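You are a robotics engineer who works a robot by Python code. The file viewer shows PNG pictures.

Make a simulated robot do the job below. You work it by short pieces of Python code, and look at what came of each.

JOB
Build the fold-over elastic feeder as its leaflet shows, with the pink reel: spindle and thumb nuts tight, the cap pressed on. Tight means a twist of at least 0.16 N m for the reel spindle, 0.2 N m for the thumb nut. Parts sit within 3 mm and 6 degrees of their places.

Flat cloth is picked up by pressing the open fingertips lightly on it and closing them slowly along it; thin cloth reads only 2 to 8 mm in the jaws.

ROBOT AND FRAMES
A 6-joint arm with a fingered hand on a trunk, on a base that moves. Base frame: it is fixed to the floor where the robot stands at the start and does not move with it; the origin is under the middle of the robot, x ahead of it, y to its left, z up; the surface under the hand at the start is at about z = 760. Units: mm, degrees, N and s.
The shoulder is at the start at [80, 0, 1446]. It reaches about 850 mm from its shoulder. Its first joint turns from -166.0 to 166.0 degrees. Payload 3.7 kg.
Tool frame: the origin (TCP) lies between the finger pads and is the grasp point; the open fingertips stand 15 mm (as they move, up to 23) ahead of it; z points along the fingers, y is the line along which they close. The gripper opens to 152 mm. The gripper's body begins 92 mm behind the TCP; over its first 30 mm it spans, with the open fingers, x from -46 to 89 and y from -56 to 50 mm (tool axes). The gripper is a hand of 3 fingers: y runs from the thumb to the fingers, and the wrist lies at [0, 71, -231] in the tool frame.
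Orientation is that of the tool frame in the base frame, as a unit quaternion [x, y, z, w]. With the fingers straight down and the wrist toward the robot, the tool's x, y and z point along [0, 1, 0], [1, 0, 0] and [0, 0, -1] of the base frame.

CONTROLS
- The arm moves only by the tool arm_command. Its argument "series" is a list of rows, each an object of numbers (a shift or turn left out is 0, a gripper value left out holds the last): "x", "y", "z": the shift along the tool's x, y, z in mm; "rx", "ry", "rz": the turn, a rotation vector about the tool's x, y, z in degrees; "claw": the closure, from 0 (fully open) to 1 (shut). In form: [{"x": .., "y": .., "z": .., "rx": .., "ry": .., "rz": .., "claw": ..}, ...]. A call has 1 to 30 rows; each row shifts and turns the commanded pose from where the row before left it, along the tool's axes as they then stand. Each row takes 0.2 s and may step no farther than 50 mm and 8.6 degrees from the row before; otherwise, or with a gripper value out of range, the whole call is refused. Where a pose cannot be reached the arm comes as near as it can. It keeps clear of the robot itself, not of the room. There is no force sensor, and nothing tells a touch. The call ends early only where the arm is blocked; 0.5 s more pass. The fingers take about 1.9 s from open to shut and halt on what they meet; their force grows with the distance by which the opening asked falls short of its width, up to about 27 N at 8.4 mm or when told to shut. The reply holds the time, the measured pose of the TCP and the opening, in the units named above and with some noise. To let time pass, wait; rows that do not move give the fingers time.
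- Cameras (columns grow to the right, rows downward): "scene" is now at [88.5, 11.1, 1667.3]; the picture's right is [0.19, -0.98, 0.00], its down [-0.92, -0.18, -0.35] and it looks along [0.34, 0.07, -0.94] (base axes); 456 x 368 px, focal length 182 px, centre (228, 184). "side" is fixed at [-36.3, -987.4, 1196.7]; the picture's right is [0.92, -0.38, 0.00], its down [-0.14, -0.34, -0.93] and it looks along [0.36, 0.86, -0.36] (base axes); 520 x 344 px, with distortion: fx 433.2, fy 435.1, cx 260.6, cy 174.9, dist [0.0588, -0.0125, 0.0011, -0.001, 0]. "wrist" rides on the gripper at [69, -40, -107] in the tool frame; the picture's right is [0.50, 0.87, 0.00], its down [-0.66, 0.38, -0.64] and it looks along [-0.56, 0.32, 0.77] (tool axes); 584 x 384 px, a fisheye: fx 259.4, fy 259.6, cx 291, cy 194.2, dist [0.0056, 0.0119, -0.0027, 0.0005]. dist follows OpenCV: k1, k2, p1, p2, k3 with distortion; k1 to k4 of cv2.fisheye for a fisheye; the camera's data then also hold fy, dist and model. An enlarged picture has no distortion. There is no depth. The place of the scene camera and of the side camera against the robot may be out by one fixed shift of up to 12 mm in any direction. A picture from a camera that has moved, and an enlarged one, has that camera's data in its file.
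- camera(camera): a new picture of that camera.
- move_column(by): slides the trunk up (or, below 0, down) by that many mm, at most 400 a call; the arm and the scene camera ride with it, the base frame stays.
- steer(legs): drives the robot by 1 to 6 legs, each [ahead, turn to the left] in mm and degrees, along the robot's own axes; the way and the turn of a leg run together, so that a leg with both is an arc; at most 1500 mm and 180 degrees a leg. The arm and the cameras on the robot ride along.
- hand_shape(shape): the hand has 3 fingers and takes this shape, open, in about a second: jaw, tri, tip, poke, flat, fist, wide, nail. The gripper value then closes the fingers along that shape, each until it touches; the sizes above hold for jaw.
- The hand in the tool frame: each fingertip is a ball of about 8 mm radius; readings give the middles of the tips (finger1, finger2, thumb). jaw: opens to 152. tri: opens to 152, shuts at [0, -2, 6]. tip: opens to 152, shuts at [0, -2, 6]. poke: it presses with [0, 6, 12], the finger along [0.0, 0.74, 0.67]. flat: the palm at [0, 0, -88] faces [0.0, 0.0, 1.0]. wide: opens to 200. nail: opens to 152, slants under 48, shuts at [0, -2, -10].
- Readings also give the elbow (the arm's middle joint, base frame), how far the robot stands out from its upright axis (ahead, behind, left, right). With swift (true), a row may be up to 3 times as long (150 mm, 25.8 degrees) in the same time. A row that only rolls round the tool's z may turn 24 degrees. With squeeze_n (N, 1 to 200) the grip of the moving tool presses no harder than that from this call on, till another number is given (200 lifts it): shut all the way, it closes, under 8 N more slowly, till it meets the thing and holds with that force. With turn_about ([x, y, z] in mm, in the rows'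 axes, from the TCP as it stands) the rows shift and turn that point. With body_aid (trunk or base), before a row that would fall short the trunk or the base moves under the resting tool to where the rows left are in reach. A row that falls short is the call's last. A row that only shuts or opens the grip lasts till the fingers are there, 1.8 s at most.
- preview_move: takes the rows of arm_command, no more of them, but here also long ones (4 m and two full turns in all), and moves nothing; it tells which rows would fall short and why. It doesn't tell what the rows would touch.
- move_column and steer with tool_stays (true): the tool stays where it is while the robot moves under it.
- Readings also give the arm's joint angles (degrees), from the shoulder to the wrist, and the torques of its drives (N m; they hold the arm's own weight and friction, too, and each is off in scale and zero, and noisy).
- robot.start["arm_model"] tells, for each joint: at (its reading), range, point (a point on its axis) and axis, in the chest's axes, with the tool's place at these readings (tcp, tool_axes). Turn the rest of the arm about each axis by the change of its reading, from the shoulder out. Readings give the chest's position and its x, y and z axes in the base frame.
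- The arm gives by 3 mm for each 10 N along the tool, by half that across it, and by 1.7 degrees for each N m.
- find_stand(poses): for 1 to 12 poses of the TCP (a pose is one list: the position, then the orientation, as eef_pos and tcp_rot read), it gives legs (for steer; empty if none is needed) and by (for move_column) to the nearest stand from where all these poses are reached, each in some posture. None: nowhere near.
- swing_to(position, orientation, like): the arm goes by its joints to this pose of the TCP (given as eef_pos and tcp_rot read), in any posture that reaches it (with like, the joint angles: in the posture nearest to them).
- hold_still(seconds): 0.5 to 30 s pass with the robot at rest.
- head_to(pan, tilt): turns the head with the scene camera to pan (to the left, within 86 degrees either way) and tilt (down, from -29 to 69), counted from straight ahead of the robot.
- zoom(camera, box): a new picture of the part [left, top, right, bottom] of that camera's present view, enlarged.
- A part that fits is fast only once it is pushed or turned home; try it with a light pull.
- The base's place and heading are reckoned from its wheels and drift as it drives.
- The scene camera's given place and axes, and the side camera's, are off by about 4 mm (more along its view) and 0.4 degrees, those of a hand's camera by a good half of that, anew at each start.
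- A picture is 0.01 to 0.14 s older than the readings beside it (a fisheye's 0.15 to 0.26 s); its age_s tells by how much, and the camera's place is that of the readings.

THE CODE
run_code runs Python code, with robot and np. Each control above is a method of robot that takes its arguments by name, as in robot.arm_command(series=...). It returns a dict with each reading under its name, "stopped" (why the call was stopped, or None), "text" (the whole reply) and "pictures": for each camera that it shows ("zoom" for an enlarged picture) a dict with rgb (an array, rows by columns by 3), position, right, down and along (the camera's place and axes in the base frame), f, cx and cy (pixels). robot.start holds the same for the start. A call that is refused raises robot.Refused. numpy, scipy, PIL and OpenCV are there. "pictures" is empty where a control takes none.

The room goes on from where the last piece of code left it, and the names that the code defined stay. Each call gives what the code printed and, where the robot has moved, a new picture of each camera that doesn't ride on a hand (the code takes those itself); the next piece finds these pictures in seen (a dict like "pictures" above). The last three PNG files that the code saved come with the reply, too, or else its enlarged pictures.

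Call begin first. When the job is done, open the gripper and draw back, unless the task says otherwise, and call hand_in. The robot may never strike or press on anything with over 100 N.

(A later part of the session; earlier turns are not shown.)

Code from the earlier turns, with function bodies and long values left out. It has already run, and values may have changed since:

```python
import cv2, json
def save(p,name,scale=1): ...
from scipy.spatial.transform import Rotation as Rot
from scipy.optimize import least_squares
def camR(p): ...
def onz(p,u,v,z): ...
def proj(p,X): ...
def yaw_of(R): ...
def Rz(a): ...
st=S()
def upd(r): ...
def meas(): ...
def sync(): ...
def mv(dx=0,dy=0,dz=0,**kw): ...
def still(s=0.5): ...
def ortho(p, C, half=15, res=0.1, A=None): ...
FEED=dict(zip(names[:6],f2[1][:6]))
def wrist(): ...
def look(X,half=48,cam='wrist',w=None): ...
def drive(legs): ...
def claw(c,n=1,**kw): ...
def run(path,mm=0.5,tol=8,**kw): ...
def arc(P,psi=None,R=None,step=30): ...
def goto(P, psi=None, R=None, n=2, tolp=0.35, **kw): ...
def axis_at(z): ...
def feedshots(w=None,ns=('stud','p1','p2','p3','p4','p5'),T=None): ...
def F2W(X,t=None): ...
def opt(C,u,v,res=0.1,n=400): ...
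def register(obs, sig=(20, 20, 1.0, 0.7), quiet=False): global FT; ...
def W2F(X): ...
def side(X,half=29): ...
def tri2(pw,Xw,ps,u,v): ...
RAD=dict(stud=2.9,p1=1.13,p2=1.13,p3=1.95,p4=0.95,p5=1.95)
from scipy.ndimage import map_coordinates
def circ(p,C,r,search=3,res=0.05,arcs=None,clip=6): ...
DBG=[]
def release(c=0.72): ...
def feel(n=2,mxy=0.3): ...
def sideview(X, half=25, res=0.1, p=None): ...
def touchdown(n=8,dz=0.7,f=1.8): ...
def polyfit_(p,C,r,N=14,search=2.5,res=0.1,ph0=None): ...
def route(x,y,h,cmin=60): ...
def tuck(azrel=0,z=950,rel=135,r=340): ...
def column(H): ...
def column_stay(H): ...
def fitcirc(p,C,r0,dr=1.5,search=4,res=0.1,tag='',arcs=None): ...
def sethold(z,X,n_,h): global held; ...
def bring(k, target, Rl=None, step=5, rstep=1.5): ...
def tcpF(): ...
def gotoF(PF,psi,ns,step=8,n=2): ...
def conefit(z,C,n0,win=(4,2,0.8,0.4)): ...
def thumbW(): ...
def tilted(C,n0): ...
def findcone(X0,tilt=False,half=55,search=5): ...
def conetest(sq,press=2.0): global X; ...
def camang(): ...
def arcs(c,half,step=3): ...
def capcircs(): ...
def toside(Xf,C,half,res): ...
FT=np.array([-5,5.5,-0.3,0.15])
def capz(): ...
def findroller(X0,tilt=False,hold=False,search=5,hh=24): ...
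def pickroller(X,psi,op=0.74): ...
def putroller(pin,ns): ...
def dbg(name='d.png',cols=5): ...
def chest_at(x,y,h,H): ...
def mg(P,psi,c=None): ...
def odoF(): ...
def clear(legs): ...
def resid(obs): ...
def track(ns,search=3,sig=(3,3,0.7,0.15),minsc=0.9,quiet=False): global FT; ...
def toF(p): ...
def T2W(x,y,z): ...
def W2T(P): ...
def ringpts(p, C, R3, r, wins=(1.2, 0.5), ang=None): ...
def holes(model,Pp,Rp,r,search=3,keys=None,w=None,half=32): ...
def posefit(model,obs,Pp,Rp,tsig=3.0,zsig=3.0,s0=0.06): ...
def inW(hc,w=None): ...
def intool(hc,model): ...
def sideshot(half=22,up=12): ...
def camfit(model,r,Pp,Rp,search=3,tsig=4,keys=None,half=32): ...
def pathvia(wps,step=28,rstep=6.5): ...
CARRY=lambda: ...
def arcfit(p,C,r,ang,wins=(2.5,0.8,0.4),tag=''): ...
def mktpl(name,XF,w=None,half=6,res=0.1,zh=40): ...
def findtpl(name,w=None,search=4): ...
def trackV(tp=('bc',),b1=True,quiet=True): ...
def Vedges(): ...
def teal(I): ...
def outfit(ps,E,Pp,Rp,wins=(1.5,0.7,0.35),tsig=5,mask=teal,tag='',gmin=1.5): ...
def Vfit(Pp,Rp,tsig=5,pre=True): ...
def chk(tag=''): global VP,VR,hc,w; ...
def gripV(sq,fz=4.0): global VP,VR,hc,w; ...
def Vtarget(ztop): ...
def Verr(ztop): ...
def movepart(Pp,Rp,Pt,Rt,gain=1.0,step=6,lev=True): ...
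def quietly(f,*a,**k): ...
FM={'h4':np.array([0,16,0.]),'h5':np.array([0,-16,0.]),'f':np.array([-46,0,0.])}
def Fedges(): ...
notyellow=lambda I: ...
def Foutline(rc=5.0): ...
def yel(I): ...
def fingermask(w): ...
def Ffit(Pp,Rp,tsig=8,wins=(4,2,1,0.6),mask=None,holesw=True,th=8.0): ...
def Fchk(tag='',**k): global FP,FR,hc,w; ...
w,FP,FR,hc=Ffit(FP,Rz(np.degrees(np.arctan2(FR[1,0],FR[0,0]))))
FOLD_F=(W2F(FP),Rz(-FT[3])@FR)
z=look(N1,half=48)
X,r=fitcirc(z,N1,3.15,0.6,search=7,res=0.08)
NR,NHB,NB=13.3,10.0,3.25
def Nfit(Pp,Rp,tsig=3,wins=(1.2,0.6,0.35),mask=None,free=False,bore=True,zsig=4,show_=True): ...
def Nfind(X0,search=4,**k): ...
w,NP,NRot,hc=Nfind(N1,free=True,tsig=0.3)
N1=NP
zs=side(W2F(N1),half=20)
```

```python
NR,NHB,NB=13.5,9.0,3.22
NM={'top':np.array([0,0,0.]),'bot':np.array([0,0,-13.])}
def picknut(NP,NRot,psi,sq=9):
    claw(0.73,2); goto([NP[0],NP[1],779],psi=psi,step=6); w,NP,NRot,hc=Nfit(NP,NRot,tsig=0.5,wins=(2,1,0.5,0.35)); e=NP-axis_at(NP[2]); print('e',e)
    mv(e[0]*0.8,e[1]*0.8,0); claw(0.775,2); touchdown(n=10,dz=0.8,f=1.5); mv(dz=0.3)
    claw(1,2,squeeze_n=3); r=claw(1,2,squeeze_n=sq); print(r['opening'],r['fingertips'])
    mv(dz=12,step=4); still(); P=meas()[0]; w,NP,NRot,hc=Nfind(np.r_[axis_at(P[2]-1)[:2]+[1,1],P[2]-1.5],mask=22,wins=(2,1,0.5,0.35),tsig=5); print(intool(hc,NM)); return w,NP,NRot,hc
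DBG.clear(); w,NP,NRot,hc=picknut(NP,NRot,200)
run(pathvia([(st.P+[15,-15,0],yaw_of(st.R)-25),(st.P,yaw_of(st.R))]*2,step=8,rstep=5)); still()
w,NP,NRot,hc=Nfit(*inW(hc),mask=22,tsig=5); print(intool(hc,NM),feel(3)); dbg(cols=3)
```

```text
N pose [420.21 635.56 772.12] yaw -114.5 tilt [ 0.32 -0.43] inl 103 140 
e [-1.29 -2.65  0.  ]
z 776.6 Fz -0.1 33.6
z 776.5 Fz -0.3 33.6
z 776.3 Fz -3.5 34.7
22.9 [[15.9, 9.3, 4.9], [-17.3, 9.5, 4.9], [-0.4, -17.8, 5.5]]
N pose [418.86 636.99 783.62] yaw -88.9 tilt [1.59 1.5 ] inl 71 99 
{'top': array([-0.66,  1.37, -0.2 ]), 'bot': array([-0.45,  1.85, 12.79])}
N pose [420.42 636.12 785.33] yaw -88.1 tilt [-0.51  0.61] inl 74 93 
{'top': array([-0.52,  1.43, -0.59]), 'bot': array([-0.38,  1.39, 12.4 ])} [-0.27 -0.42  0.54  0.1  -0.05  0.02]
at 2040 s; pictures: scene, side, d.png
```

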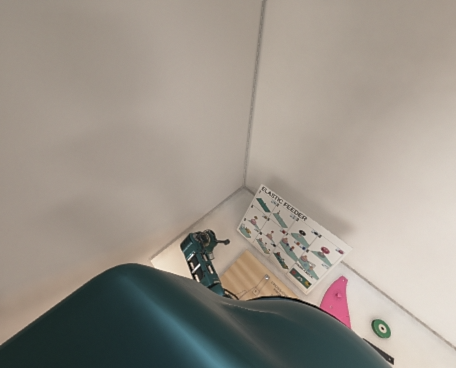

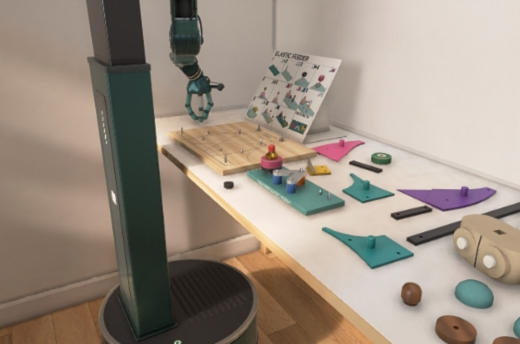

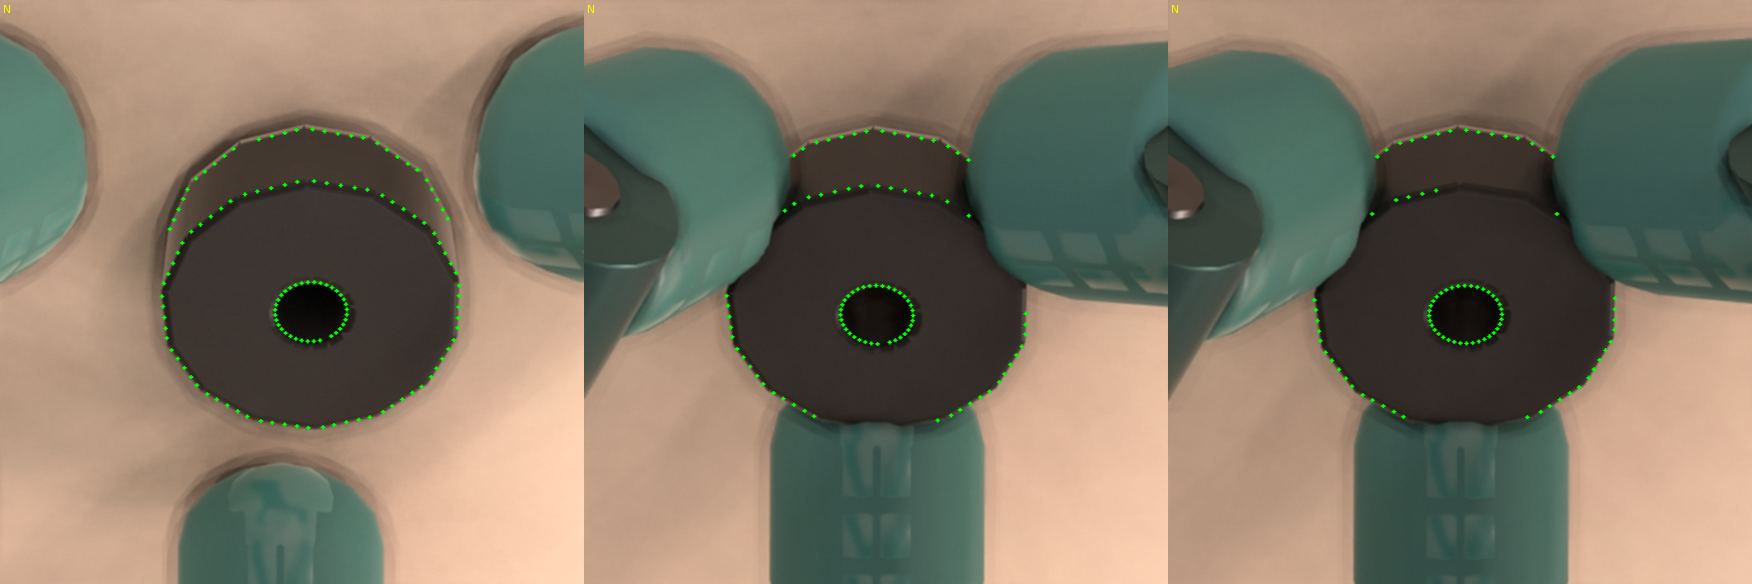

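```python
sync(); mv(dz=865-st.P[2],step=15)
run(pathvia([(F2W([500,450,865]),172),(F2W([555,250,880]),130),(F2W([500,60,905]),95),(F2W([400,-60,905]),75),(F2W([305,-110,880]),62)]),tol=14); still()
goto(F2W([305,-110,815]),psi=62,step=12,n=1); w,NP,NRot,hc=Nfit(*inW(hc),mask=22,tsig=5); print(intool(hc,NM)); save(w,'w.png',1.5)
```

```text
N pose [ 344.67 -117.32  810.48] yaw 133.1 tilt [0.81 1.11] inl 69 90 
{'top': array([-0.23,  1.3 , -0.59]), 'bot': array([-0.23,  0.92, 12.41])}
at 2053 s; pictures: scene, side, w.png
```

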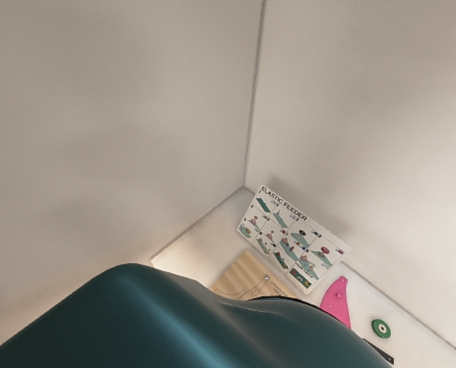

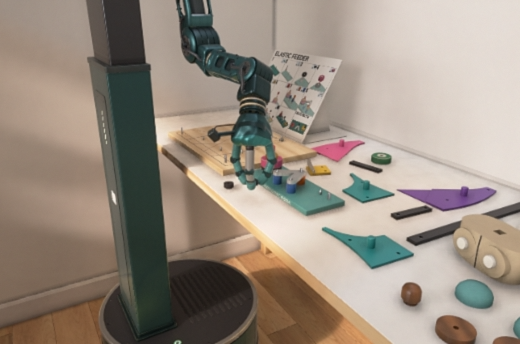

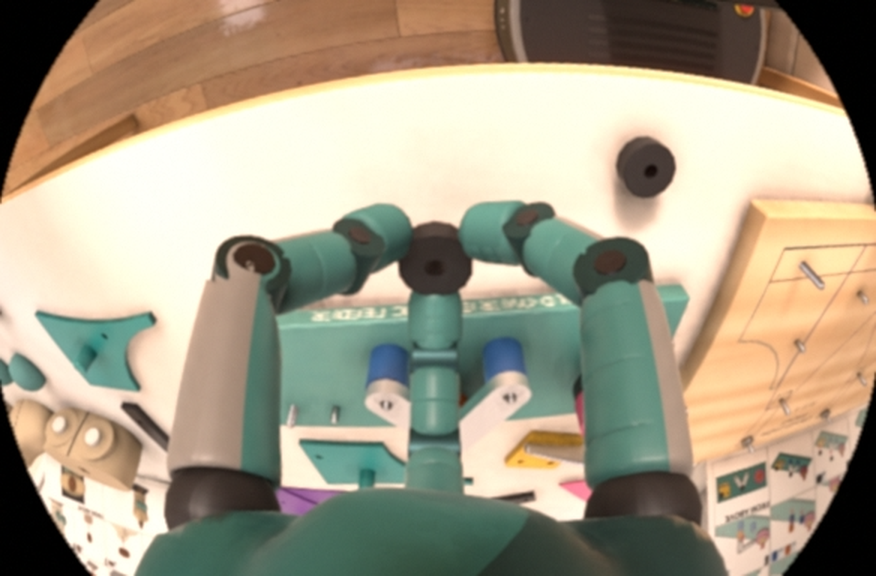

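```python
mv(dz=781-meas()[0][2],step=6); touchdown(n=10,dz=0.8,f=1.5); release(0.75); sync(); mv(dz=30,step=8); still()
NP[2]=772.7; DBG.clear(); w,NP,NRot,hc=Nfind(np.r_[axis_at(772.7)[:2],772.7],tsig=0.5); NUT1_F=W2F(NP); print(NUT1_F)
mv(dz=100,step=15)
def rng(P,c,az,mm=1.5):
    ok=[r for r in range(-165,166,15) if (m:=mg(P,az+r,c)) is not None and m>=mm]; return f'{len(ok)}/23'
for stand in [(-20,-130,0),(-40,-130,0),(0,-130,0),(-20,-180,0),(0,-220,5)]:
  for H in (1420,1446,1470):
    c=chest_at(*stand,H); s=c[0]+c[1]@[80,0,0]; az=lambda P:np.degrees(np.arctan2(P[1]-s[1],P[0]-s[0]))
    a3=np.array([444.4,-96.1,0]); a5=np.array([459.8,-207,0])
    print(stand,H,'p3',[rng(a3+[0,0,zz],c,az(a3)) for zz in (822,832)],'p5',[rng(a5+[0,0,zz],c,az(a5)) for zz in (797,808)],'n',[mg([305,-110,zz],126,c) for zz in (775,850)],[mg([280,-19,zz],150,c) for zz in (775,850)],'fold',mg([533,8,768],104,c),mg([429,-188,785],124,c))
```

```text
z 780.2 Fz 0.0 22.3
z 780.2 Fz -0.0 22.3
z 780.2 Fz -0.1 22.3
z 778.7 Fz 0.3 23.1
z 777.3 Fz 0.6 22.4
z 776.1 Fz -0.4 22.6
z 776.1 Fz 0.3 23.1
z 775.2 Fz -0.7 23.0
z 775.8 Fz -2.5 23.0
N pose [ 343.03 -121.08  772.01] yaw -98.9 tilt [-0.51 -0.01] inl 111 129 
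[ 307.41 -113.24  773.76]
(-20, -130, 0) 1420 p3 ['18/23', '17/23'] p5 ['18/23', '20/23'] n [41, 29] [43, 30] fold None 52
(-20, -130, 0) 1446 p3 ['23/23', '23/23'] p5 ['14/23', '16/23'] n [46, 33] [47, 34] fold None 57
(-20, -130, 0) 1470 p3 ['18/23', '18/23'] p5 ['12/23', '12/23'] n [50, 37] [51, 38] fold None 56
(-40, -130, 0) 1420 p3 ['23/23', '23/23'] p5 ['14/23', '16/23'] n [42, 29] [45, 32] fold None 53
(-40, -130, 0) 1446 p3 ['18/23', '20/23'] p5 ['12/23', '12/23'] n [47, 34] [49, 36] fold None 59
(-40, -130, 0) 1470 p3 ['14/23', '16/23'] p5 ['9/23', '10/23'] n [51, 38] [53, 40] fold None 50
(0, -130, 0) 1420 p3 ['16/23', '16/23'] p5 ['23/23', '23/23'] n [40, 28] [41, 28] fold None 51
(0, -130, 0) 1446 p3 ['23/23', '20/23'] p5 ['16/23', '18/23'] n [45, 32] [45, 32] fold None 56
(0, -130, 0) 1470 p3 ['23/23', '23/23'] p5 ['14/23', '14/23'] n [49, 36] [49, 36] fold None 61
(-20, -180, 0) 1420 p3 ['23/23', '18/23'] p5 ['18/23', '22/23'] n [34, 21] [37, 24] fold None 47
(-20, -180, 0) 1446 p3 ['20/23', '23/23'] p5 ['14/23', '16/23'] n [38, 26] [42, 29] fold None 52
(-20, -180, 0) 1470 p3 ['16/23', '18/23'] p5 ['12/23', '14/23'] n [43, 30] [46, 33] fold None 55
(0, -220, 5) 1420 p3 ['18/23', '16/23'] p5 ['23/23', '23/23'] n [28, 15] [32, 19] fold None 43
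(0, -220, 5) 1446 p3 ['23/23', '23/23'] p5 ['18/23', '20/23'] n [33, 20] [37, 24] fold None 47
(0, -220, 5) 1470 p3 ['18/23', '20/23'] p5 ['14/23', '16/23'] n [37, 24] [41, 28] fold None 52
at 2077 s; pictures: scene, side, 4559_zoom.png, 4561_zoom.png
```

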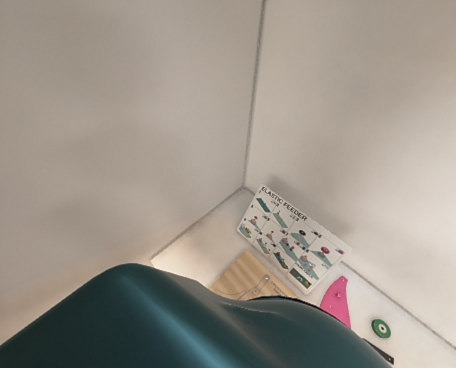

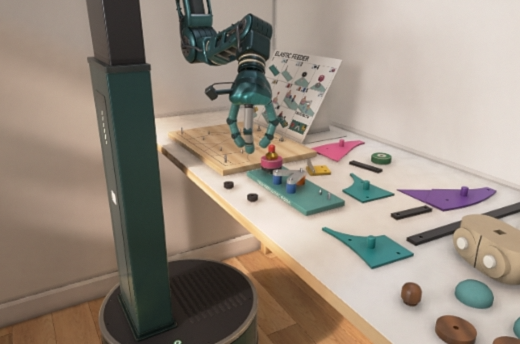

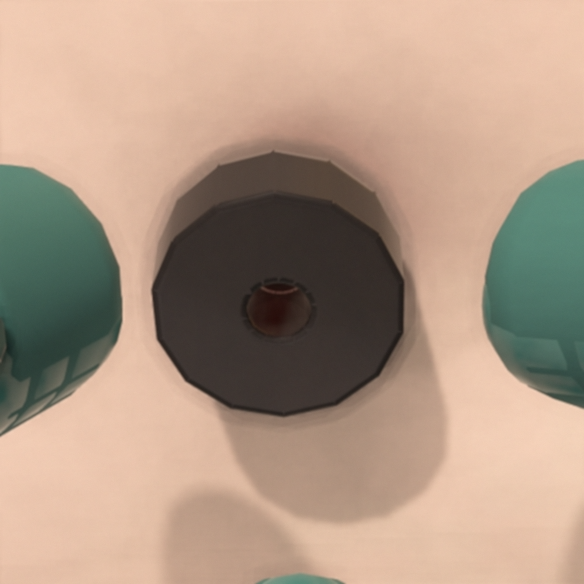

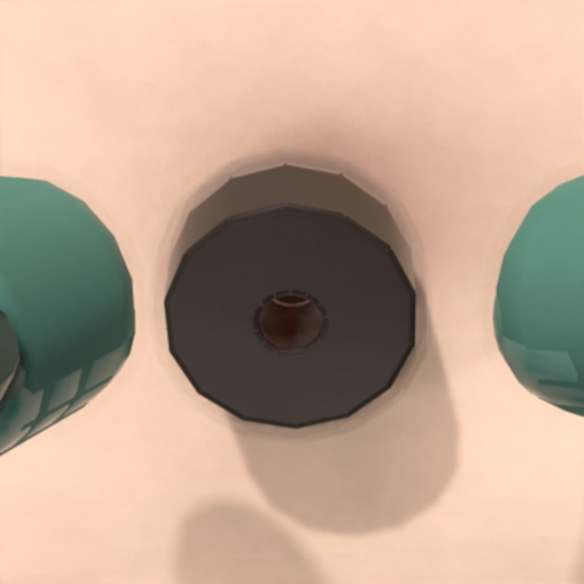

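```python
column(1446); tuck(azrel=-20,z=990,rel=135,r=320)
c,legs,m=route(10,-150,0,cmin=70); print(legs,m)
drive(legs)
P3=F2W(FEED['p3']); arc([P3[0]-10,P3[1]-50,900],psi=100,step=25); still()
w=wrist(); d=cv2.resize(w['rgb'],None,fx=2,fy=2)
for n in ('p1','p2','p3','p4','p5'):
    q=proj(w,F2W(FEED[n]))[0]; print(n,q); cv2.circle(d,(int(q[0]*2),int(q[1]*2)),3,(255,0,0),-1)
save(d,'w.png')
```

```text
[[-175, 0], [0, np.float64(81.6037496734105)], [np.float64(-396.32687336404257), 0], [0, np.float64(-89.18698036654796)]] {'col': 72, 'leg': 141, 'wall': 201, 'handwall': 153, 'handfwd': 599}
{'col': 72, 'leg': 141, 'wall': 201, 'handwall': 153, 'handfwd': 599} [  10. -150.   -0.]
odo [  74.7 -149.3    1.8]
t 2095.9 P [ 456.2 -243.4  988.3] yaw 116.7 err [0. 0. 0.] [0. 0. 0.] open 38.4 q [9.1, 0.0, 0.0, 123.5, -32.4, -97.0, -136.0] chest [74.6, -146.1, 1444.7]
p1 [391.81 133.25]
p2 [335.43  90.65]
p3 [329.64 157.98]
p4 [252.71 100.52]
p5 [219.92  85.11]
at 2098 s; pictures: scene, side, w.png
```

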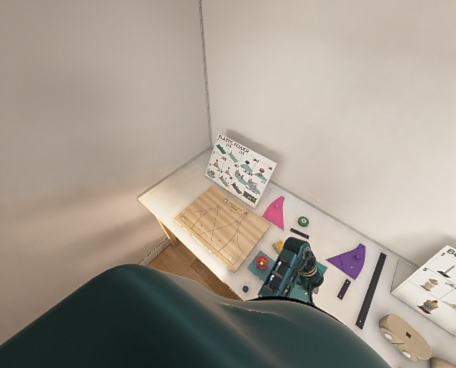

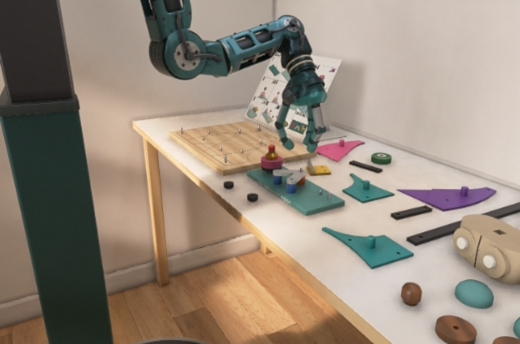

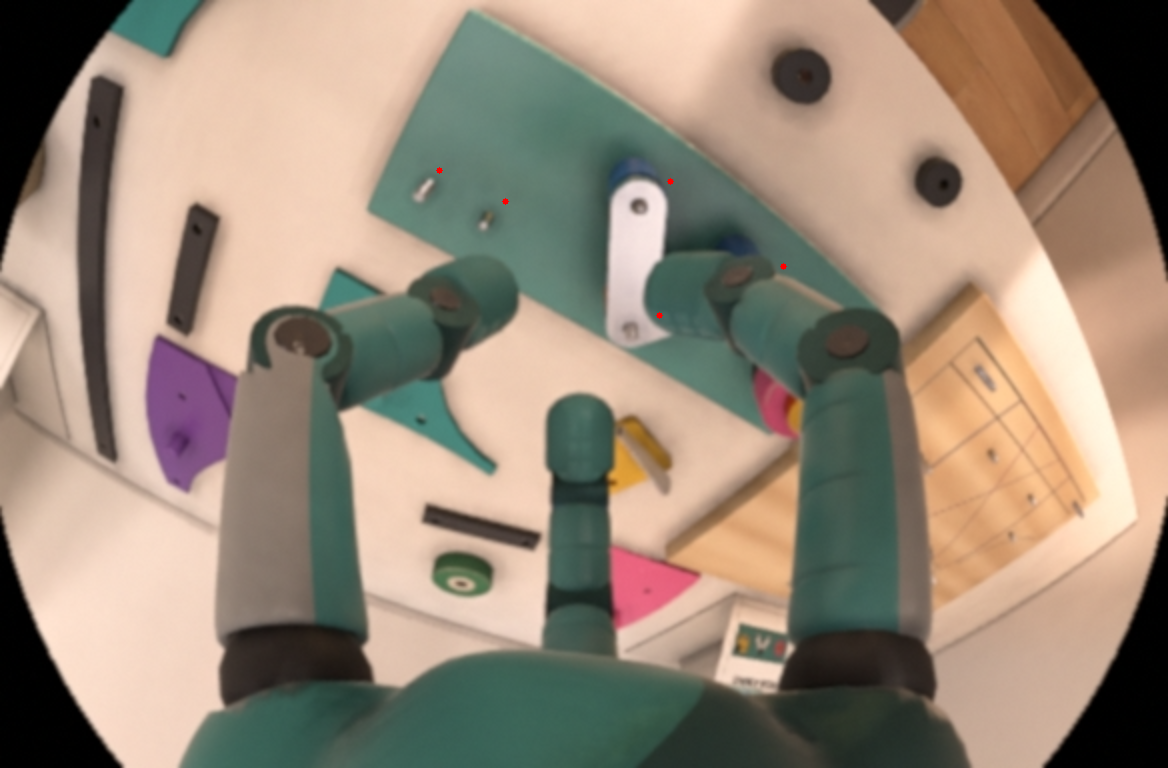

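```python
obs=[(n,w,onz(w,u/2,v/2,FEED[n][2])) for n,u,v in (('p2',639,208),('p3',628,336),('p5',419,198),('p4',484,227))]
register(obs,sig=(50,50,0.3,3))
upd(robot.hand_shape(shape='nail')); claw(0.95,2,squeeze_n=2); column_stay(1375)
goto(F2W([440,-175,860]),psi=100); DBG.clear(); w=track(['p2','p4','p5'],search=3,sig=(5,5,0.7,1.5)); w=track(['p2','p4','p5'],search=1.5,sig=(5,5,0.7,1.5)); print(odoF())
claw(0.80,2); goto(F2W([429,-188,835]),psi=124.5); save(wrist(),'a.png',1.5); goto(F2W([429,-188,808]),psi=124.5,step=6)
w=wrist(); d=cv2.resize(w['rgb'],None,fx=2,fy=2)
for n in ('p1','p2','p3','p4','p5','bc'):
    q=proj(w,F2W(FEED[n]))[0]; print(n,q); cv2.circle(d,(int(q[0]*2),int(q[1]*2)),3,(255,0,0),-1)
save(d,'w.png'); dbg(cols=6)
```

```text
FT [53.36 -8.55 -4.54 -0.04] res [0.47 0.92 0.17 0.75]
FT [52.76 -8.16 -0.58 -0.31] res [0.1  0.14 0.08]
FT [52.69 -8.24 -0.3  -0.32] res [0.04 0.12 0.08]
[  22.24 -143.33    2.12]
p1 [399.35 273.66]
p2 [374.78 228.8 ]
p3 [326.44 283.15]
p4 [262.25 187.44]
p5 [228.04 155.5 ]
bc [180.91 139.35]
at 2114 s; pictures: scene, side, a.png, w.png, d.png
```

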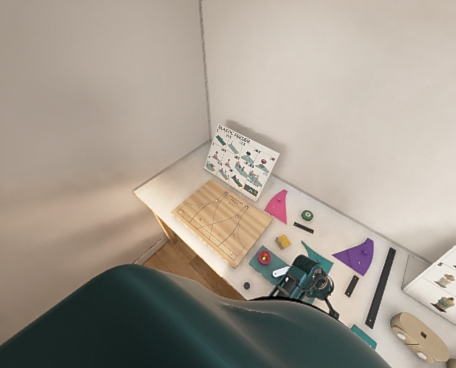

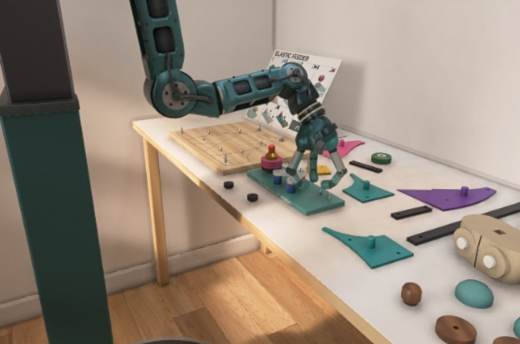

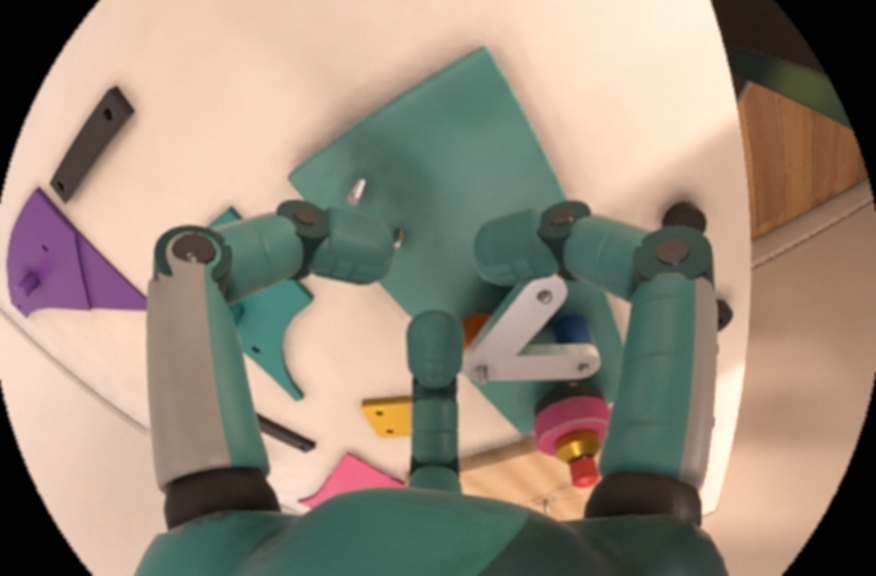

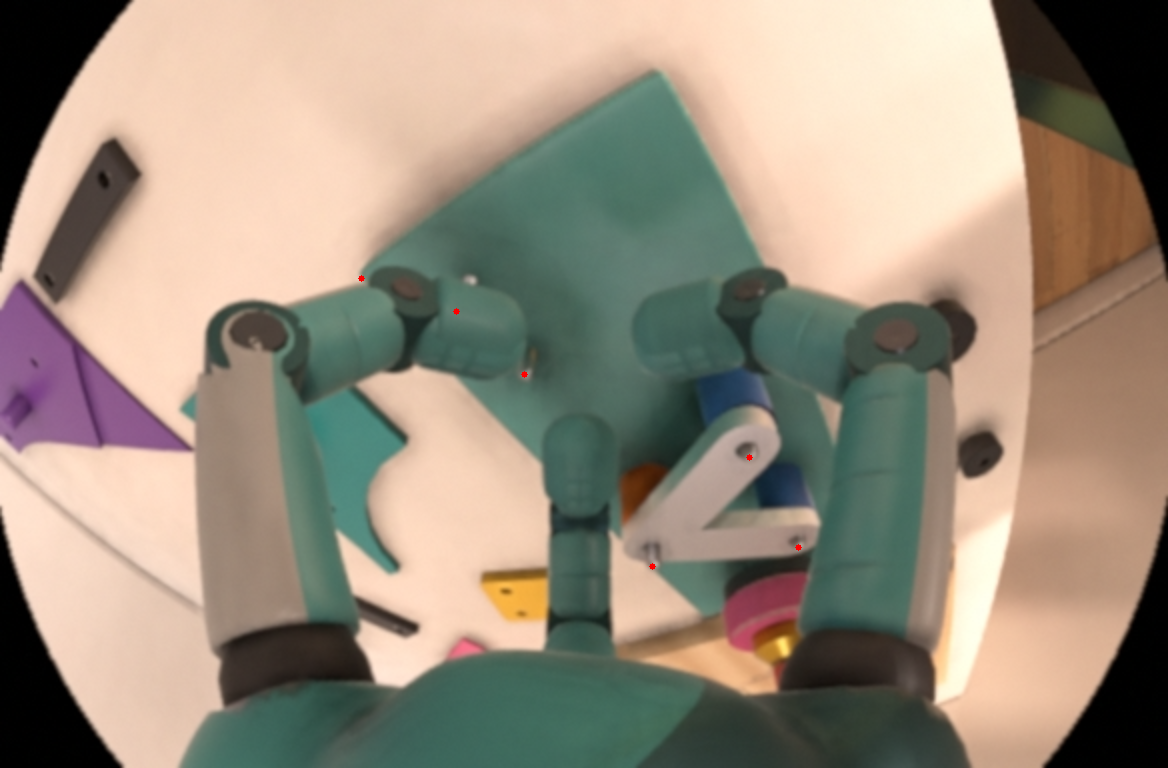

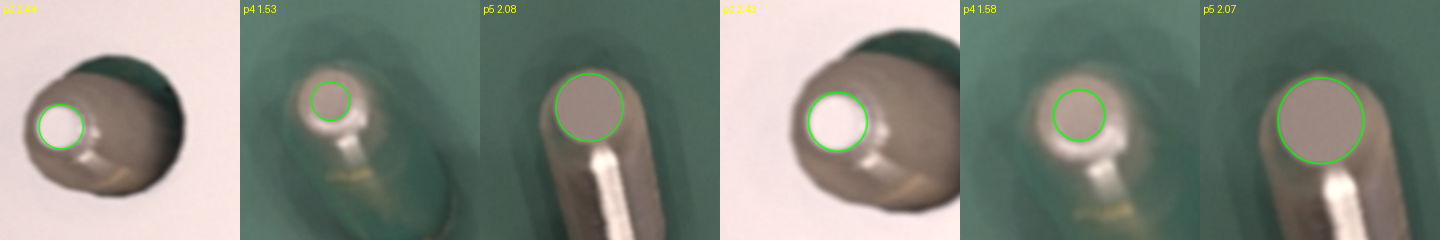

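```python
mv(dz=24,step=6); claw(0.69,2); still(); DBG.clear()
w=track(['p2','p3','p4','p5'],search=2.5,sig=(5,5,0.7,0.5)); w=track(['p2','p3','p4','p5'],search=1.5,sig=(5,5,0.7,0.5)); DBG[:]=DBG[-4:]
Cf=np.array([387.5,-236.5,774.8]); print(proj(w,F2W(Cf))); z=look(F2W(Cf),half=40); save(ortho(z,F2W(Cf),15,0.05),'a.png')
dbg(cols=4)
```

```text
dropped p4
FT [51.98 -8.23  0.97 -0.24] res [0.05 0.07 0.01]
dropped p4
FT [51.98 -8.17  1.   -0.25] res [0.03 0.03 0.01]
[[320.48  38.67]]
at 2117 s; pictures: scene, side, a.png, d.png
```

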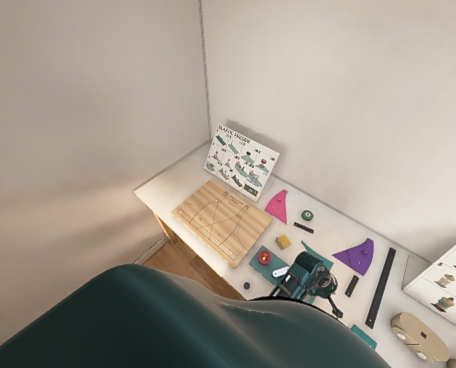

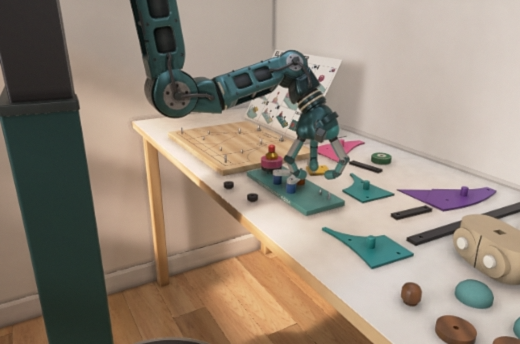

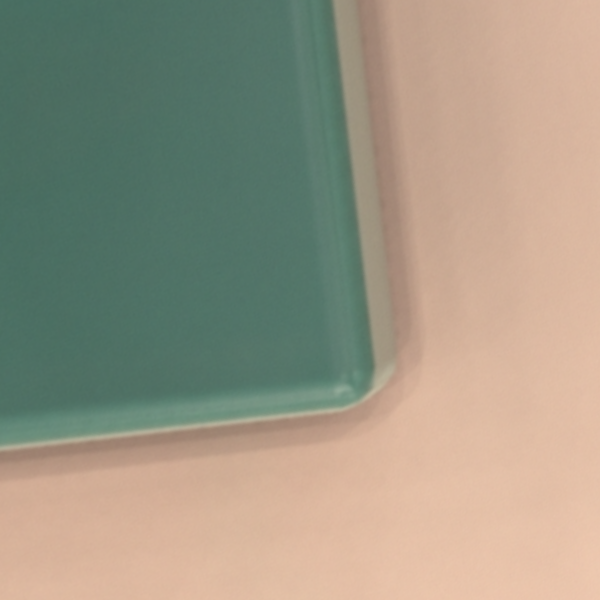

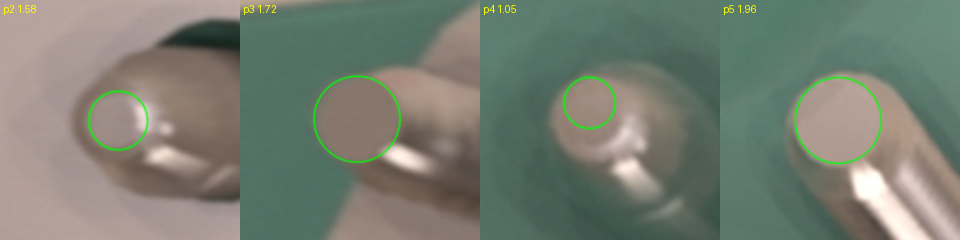

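```python
mktpl('fc',[383.0,-239.3,774.8],w,half=6)
def trackG(tp=(),pins=(),quiet=True,search=2.5):
    global FT
    w=wrist(); obs=[]
    for n in tp:
        r=findtpl(n,w)
        if r and r[2]>0.93: obs.append((n,r[0],r[1]))
    for n,z in feedshots(w,pins).items():
        X,sc,d=circ(z,F2W(FEED[n]),RAD[n],search); DBG.append((cv2.resize(d,(240,240)),f'{n} {sc:.2f}'))
        if sc>0.9: obs.append((n,z,X))
    if not obs: print('nothing tracked'); return w
    t0=FT.copy(); register(obs,(3,3,0.7,0.5),True)
    if len(obs)>=3 and resid(obs).max()>0.4:
        best=None
        for i in range(len(obs)):
            FT=t0.copy(); o=obs[:i]+obs[i+1:]; register(o,(3,3,0.7,0.5),True); c=(resid(o)**2).sum()+0.01*((FT-t0)[:3]**2).sum()
            if best is None or c<best[0]: best=(c,FT.copy(),o,obs[i][0])
        FT=best[1]; obs=best[2]; print('dropped',best[3])
    if not quiet or resid(obs).max()>0.4 or len(obs)<2: print('FT',FT,[o[0] for o in obs],'res',resid(obs))
    return w
trackG(('fc',),('p2','p3','p5'),quiet=False)
FP=F2W(FOLD_F[0]); FP[2]=767.5; FR=Rz(FT[3])@FOLD_F[1]; FR=Rz(np.degrees(np.arctan2(FR[1,0],FR[0,0])))
psiF=np.degrees(np.arctan2(FR[1,0],FR[0,0]))+118; G=FP+FR@[-30,6,0]
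print([mg([G[0],G[1],zz],psiF) for zz in (765,800,850)])
run(pathvia([(F2W([440,-185,850]),124),(F2W([520,-110,850]),112),(np.r_[G[:2]+[10,30],840],psiF)],step=20)); still()
DBG.clear(); w,FP,FR,hc=Ffit(FP,FR,tsig=1.0,wins=(6,4,2,1,0.6)); dbg(cols=2); save(w,'w.png',1.5)
```

```text
FT [51.98 -8.16  1.   -0.25] ['fc', 'p2', 'p3', 'p5'] res [0.   0.03 0.03 0.02]
[21, 25, 15]
F pose [616.21 -17.85 767.89] yaw -14.3 tilt [ 0.86 -0.43] inl 445 581
at 2121 s; pictures: scene, side, d.png, w.png
```

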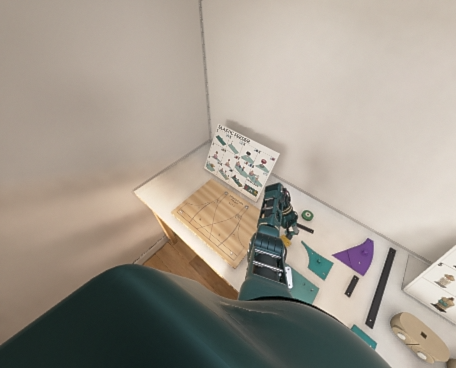

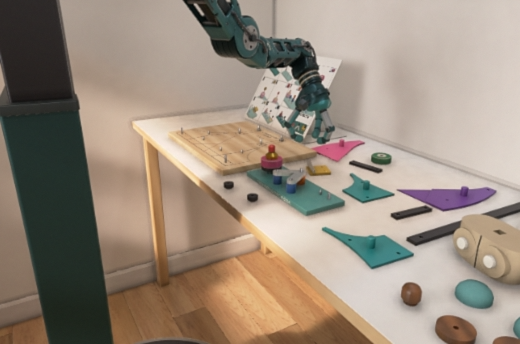

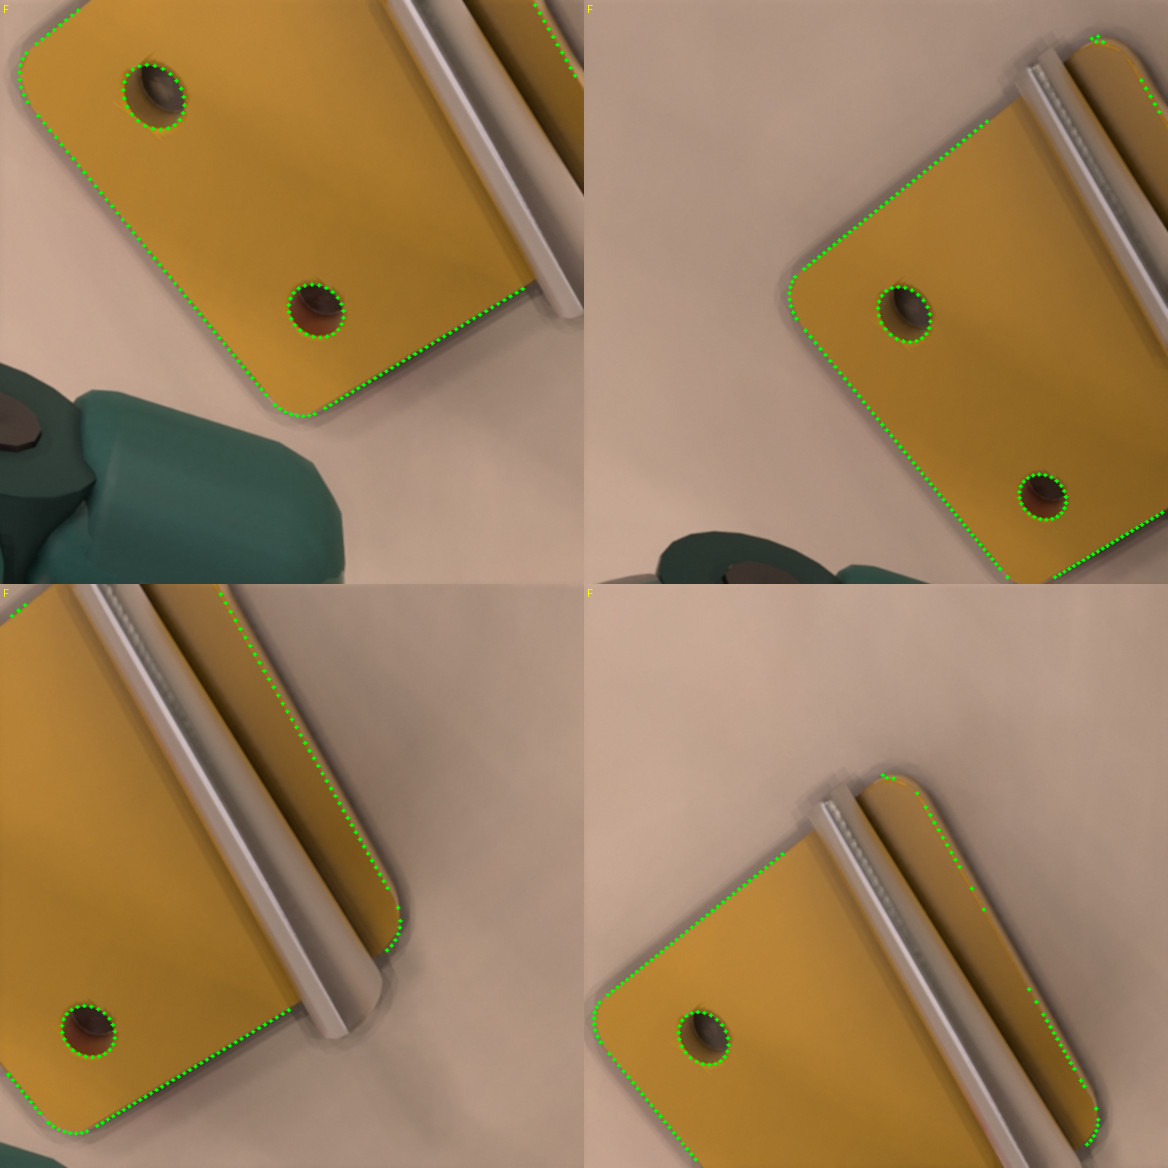

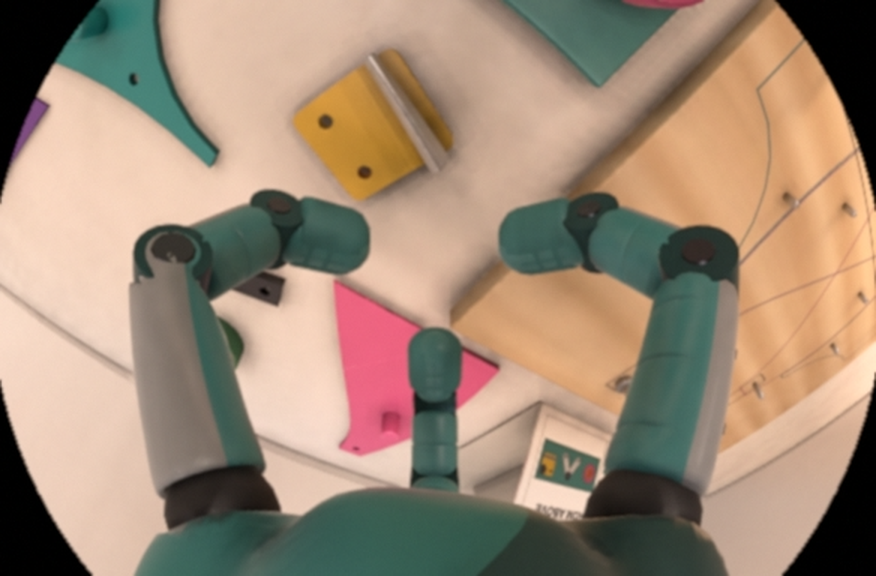

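```python
claw(0.80,2); FR=Rz(np.degrees(np.arctan2(FR[1,0],FR[0,0]))); FP0=FP.copy(); psiF=np.degrees(np.arctan2(FR[1,0],FR[0,0]))+118; G=FP+FR@[-29.5,5,0]
goto([G[0],G[1],797],psi=psiF,step=10); goto([G[0],G[1],770.5],psi=psiF,step=5)
touchdown(n=10,dz=0.8,f=1.5); zt=meas()[0][2]; DBG.clear(); w,FP,FR,hc=Ffit(FP,FR,tsig=3); print(intool(hc,FM))
mv(dz=3.5); still(); print(meas()[0][2]-zt); w,FP,FR,hc=Ffit(FP,FR,tsig=3); print(intool(hc,FM))
claw(1,2,squeeze_n=4); r=claw(1,2,squeeze_n=12); print(r['opening'],r['fingertips'],feel(2)[:3])
DBG.clear(); w,FP,FR,hc=Ffit(FP,FR,tsig=8,wins=(6,4,2,1,0.6)); MASK=fingermask(w); Fchk('shut'); Fchk('shut')
mv(dz=12,step=4); still(); Fchk('up'); dbg(cols=2); save(w,'w.png',1.5)
```

```text
z 769.4 Fz -0.0 29.9
z 769.4 Fz -0.2 29.9
z 767.3 Fz 0.0 29.9
z 766.8 Fz -0.0 29.9
z 765.8 Fz -4.4 30.1
F pose [615.93 -17.22 767.38] yaw -14.4 tilt [0.43 0.14] inl 220 261
{'h4': array([-29.57,  -4.33,  -2.66]), 'h5': array([-14.64, -32.63,  -3.02]), 'f': array([18.58,  2.98, -3.22])}
2.2000000000000455
F pose [616.4  -19.32 765.27] yaw -14.4 tilt [0.19 0.13] inl 214 245
{'h4': array([-30.49,  -5.47,  -0.35]), 'h5': array([-15.58, -33.78,  -0.65]), 'f': array([17.66,  1.83, -0.61])}
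10.7 [[11.6, 7.5, -10.8], [-10.1, 6.3, -10.7], [0.2, -11.8, -11.9]] [-0.6  -0.32  0.74]
F pose [617.86 -19.65 765.97] yaw -13.7 tilt [ 0.81 -1.37] inl 219 245
F pose [617.91 -19.62 765.89] yaw -13.7 tilt [ 0.72 -1.52] inl 222 246
>> shut 2141.3 {'h4': [-31.65, -6.0, -1.47], 'h5': [-17.05, -34.47, -0.95], 'f': [16.57, 0.74, -2.06]} 10.5
F pose [617.86 -19.63 765.97] yaw -13.7 tilt [ 0.77 -1.47] inl 227 254
>> shut 2141.3 {'h4': [-31.6, -6.0, -1.53], 'h5': [-17.0, -34.46, -1.05], 'f': [16.62, 0.74, -2.18]} 10.5
F pose [617.75 -17.66 779.62] yaw -13.6 tilt [ 0.7  -1.54] inl 222 265
>> up 2142.7 {'h4': [-31.67, -6.03, -1.41], 'h5': [-17.1, -34.51, -0.88], 'f': [16.57, 0.66, -1.99]} 10.5
at 2143 s; pictures: scene, side, d.png, w.png
```

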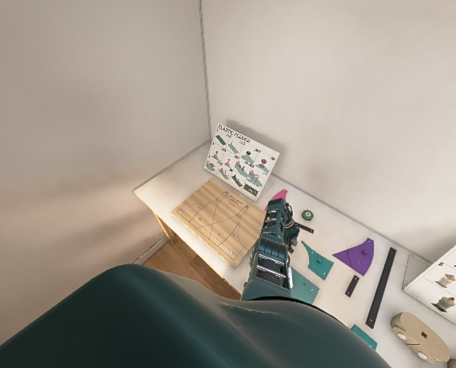

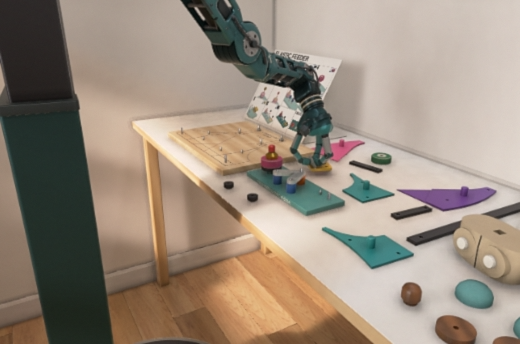

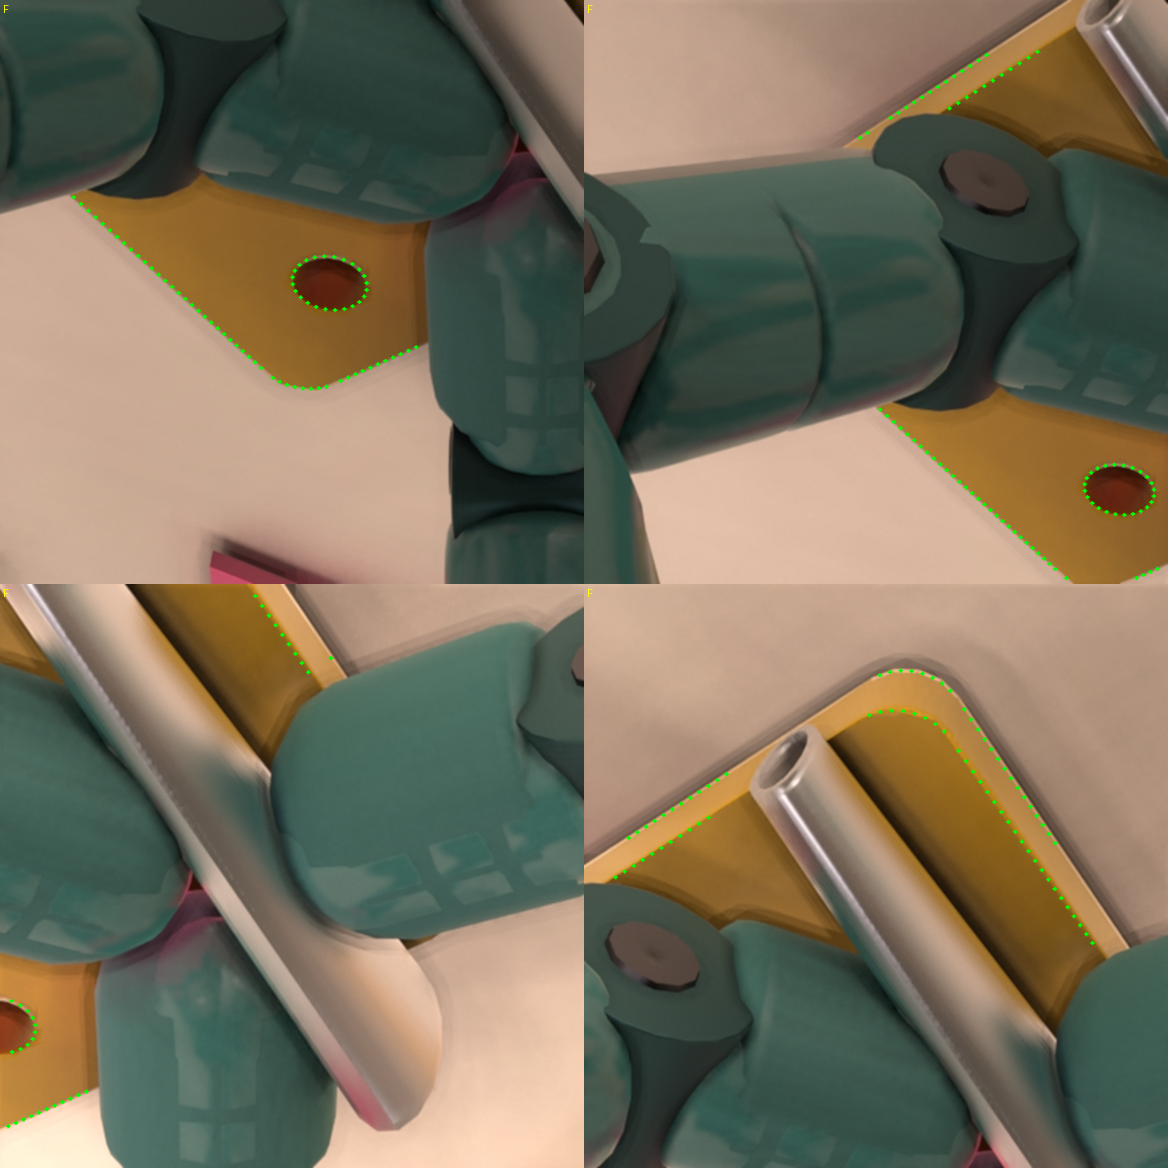

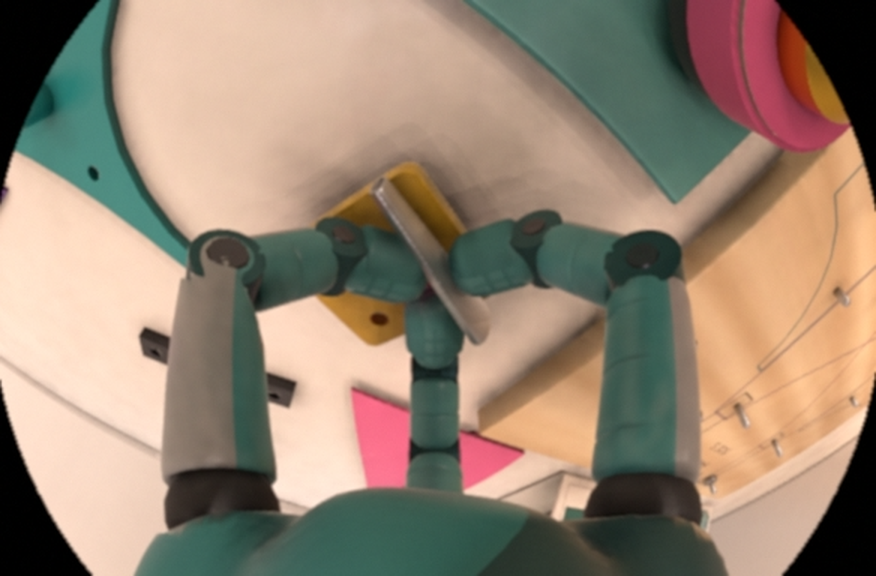

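```python
def Ftarget(ztop):
    p4,p5=F2W(FEED['p4']),F2W(FEED['p5']); d=p4-p5; return np.r_[((p4+p5)/2)[:2],ztop+FT[2]],Rz(np.degrees(np.arctan2(d[1],d[0]))-90)
def Ferr(ztop):
    Pt,Rt=Ftarget(ztop); return {k:np.round(Pt+Rt@(FM[k]-[0,0,8])-(FP+FR@(FM[k]-[0,0,8])),2) for k in FM}
sync(); mv(dz=845-st.P[2],step=15)
run(pathvia([(F2W([520,-110,845]),112),(F2W([428,-189,842]),124)],step=22),tol=12); still()
Fchk('arrived',mask=MASK); trackG(('fc',),('p2','p3'),quiet=False); print(Ferr(812))
movepart(FP,FR,*Ftarget(812)); Fchk('812',mask=MASK); trackG(('fc',),('p2','p3'),quiet=False); print(Ferr(803))
movepart(FP,FR,*Ftarget(803.5),lev=False); Fchk('803',mask=MASK); trackG(('fc',),('p2','p3'),quiet=False); print(Ferr(803))
dbg(cols=4); save(side([445,-190,795],half=20),'b.png',2); save(w,'w.png',1.5)
```

```text
F pose [ 514.12 -200.94  842.79] yaw 7.2 tilt [ 1.98 -0.38] inl 243 282
>> arrived 2147.7 {'h4': [-31.34, -5.69, -1.63], 'h5': [-16.85, -34.21, -1.21], 'f': [16.9, 0.85, -2.8]} 10.5
FT [52.49 -6.69 -0.42 -0.24] ['fc', 'p2', 'p3'] res [0.05 0.13 0.08]
{'h4': array([ -3.77,   3.02, -31.38]), 'h5': array([ -4.  ,   2.99, -31.04]), 'f': array([ -3.96,   3.37, -32.76])}
F pose [ 509.26 -198.65  811.9 ] yaw 6.9 tilt [ 0.3  -0.08] inl 260 291
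>> 812 2149.9 {'h4': [-31.01, -5.85, -1.46], 'h5': [-16.48, -34.34, -1.08], 'f': [17.21, 0.76, -3.0]} 10.4
FT [52.12 -8.45 -0.06 -0.36] ['fc', 'p2', 'p3'] res [0.04 0.15 0.13]
{'h4': array([ 0.24, -1.05, -8.99]), 'h5': array([ 0.09, -1.07, -8.94]), 'f': array([ 0.13, -0.85, -9.2 ])}
F pose [ 509.4  -200.02  804.23] yaw 6.4 tilt [0.41 0.04] inl 268 291
>> 803 2151.0 {'h4': [-31.16, -5.77, -1.81], 'h5': [-16.72, -34.33, -1.47], 'f': [17.09, 0.67, -3.38]} 10.4
FT [51.5  -8.81 -0.45 -0.23] ['fc', 'p2', 'p3'] res [0.04 0.16 0.13]
{'h4': array([-0.44,  0.03, -1.67]), 'h5': array([-0.28,  0.04, -1.68]), 'f': array([-0.34, -0.19, -2.02])}
at 2151 s; pictures: scene, side, d.png, b.png, w.png
```

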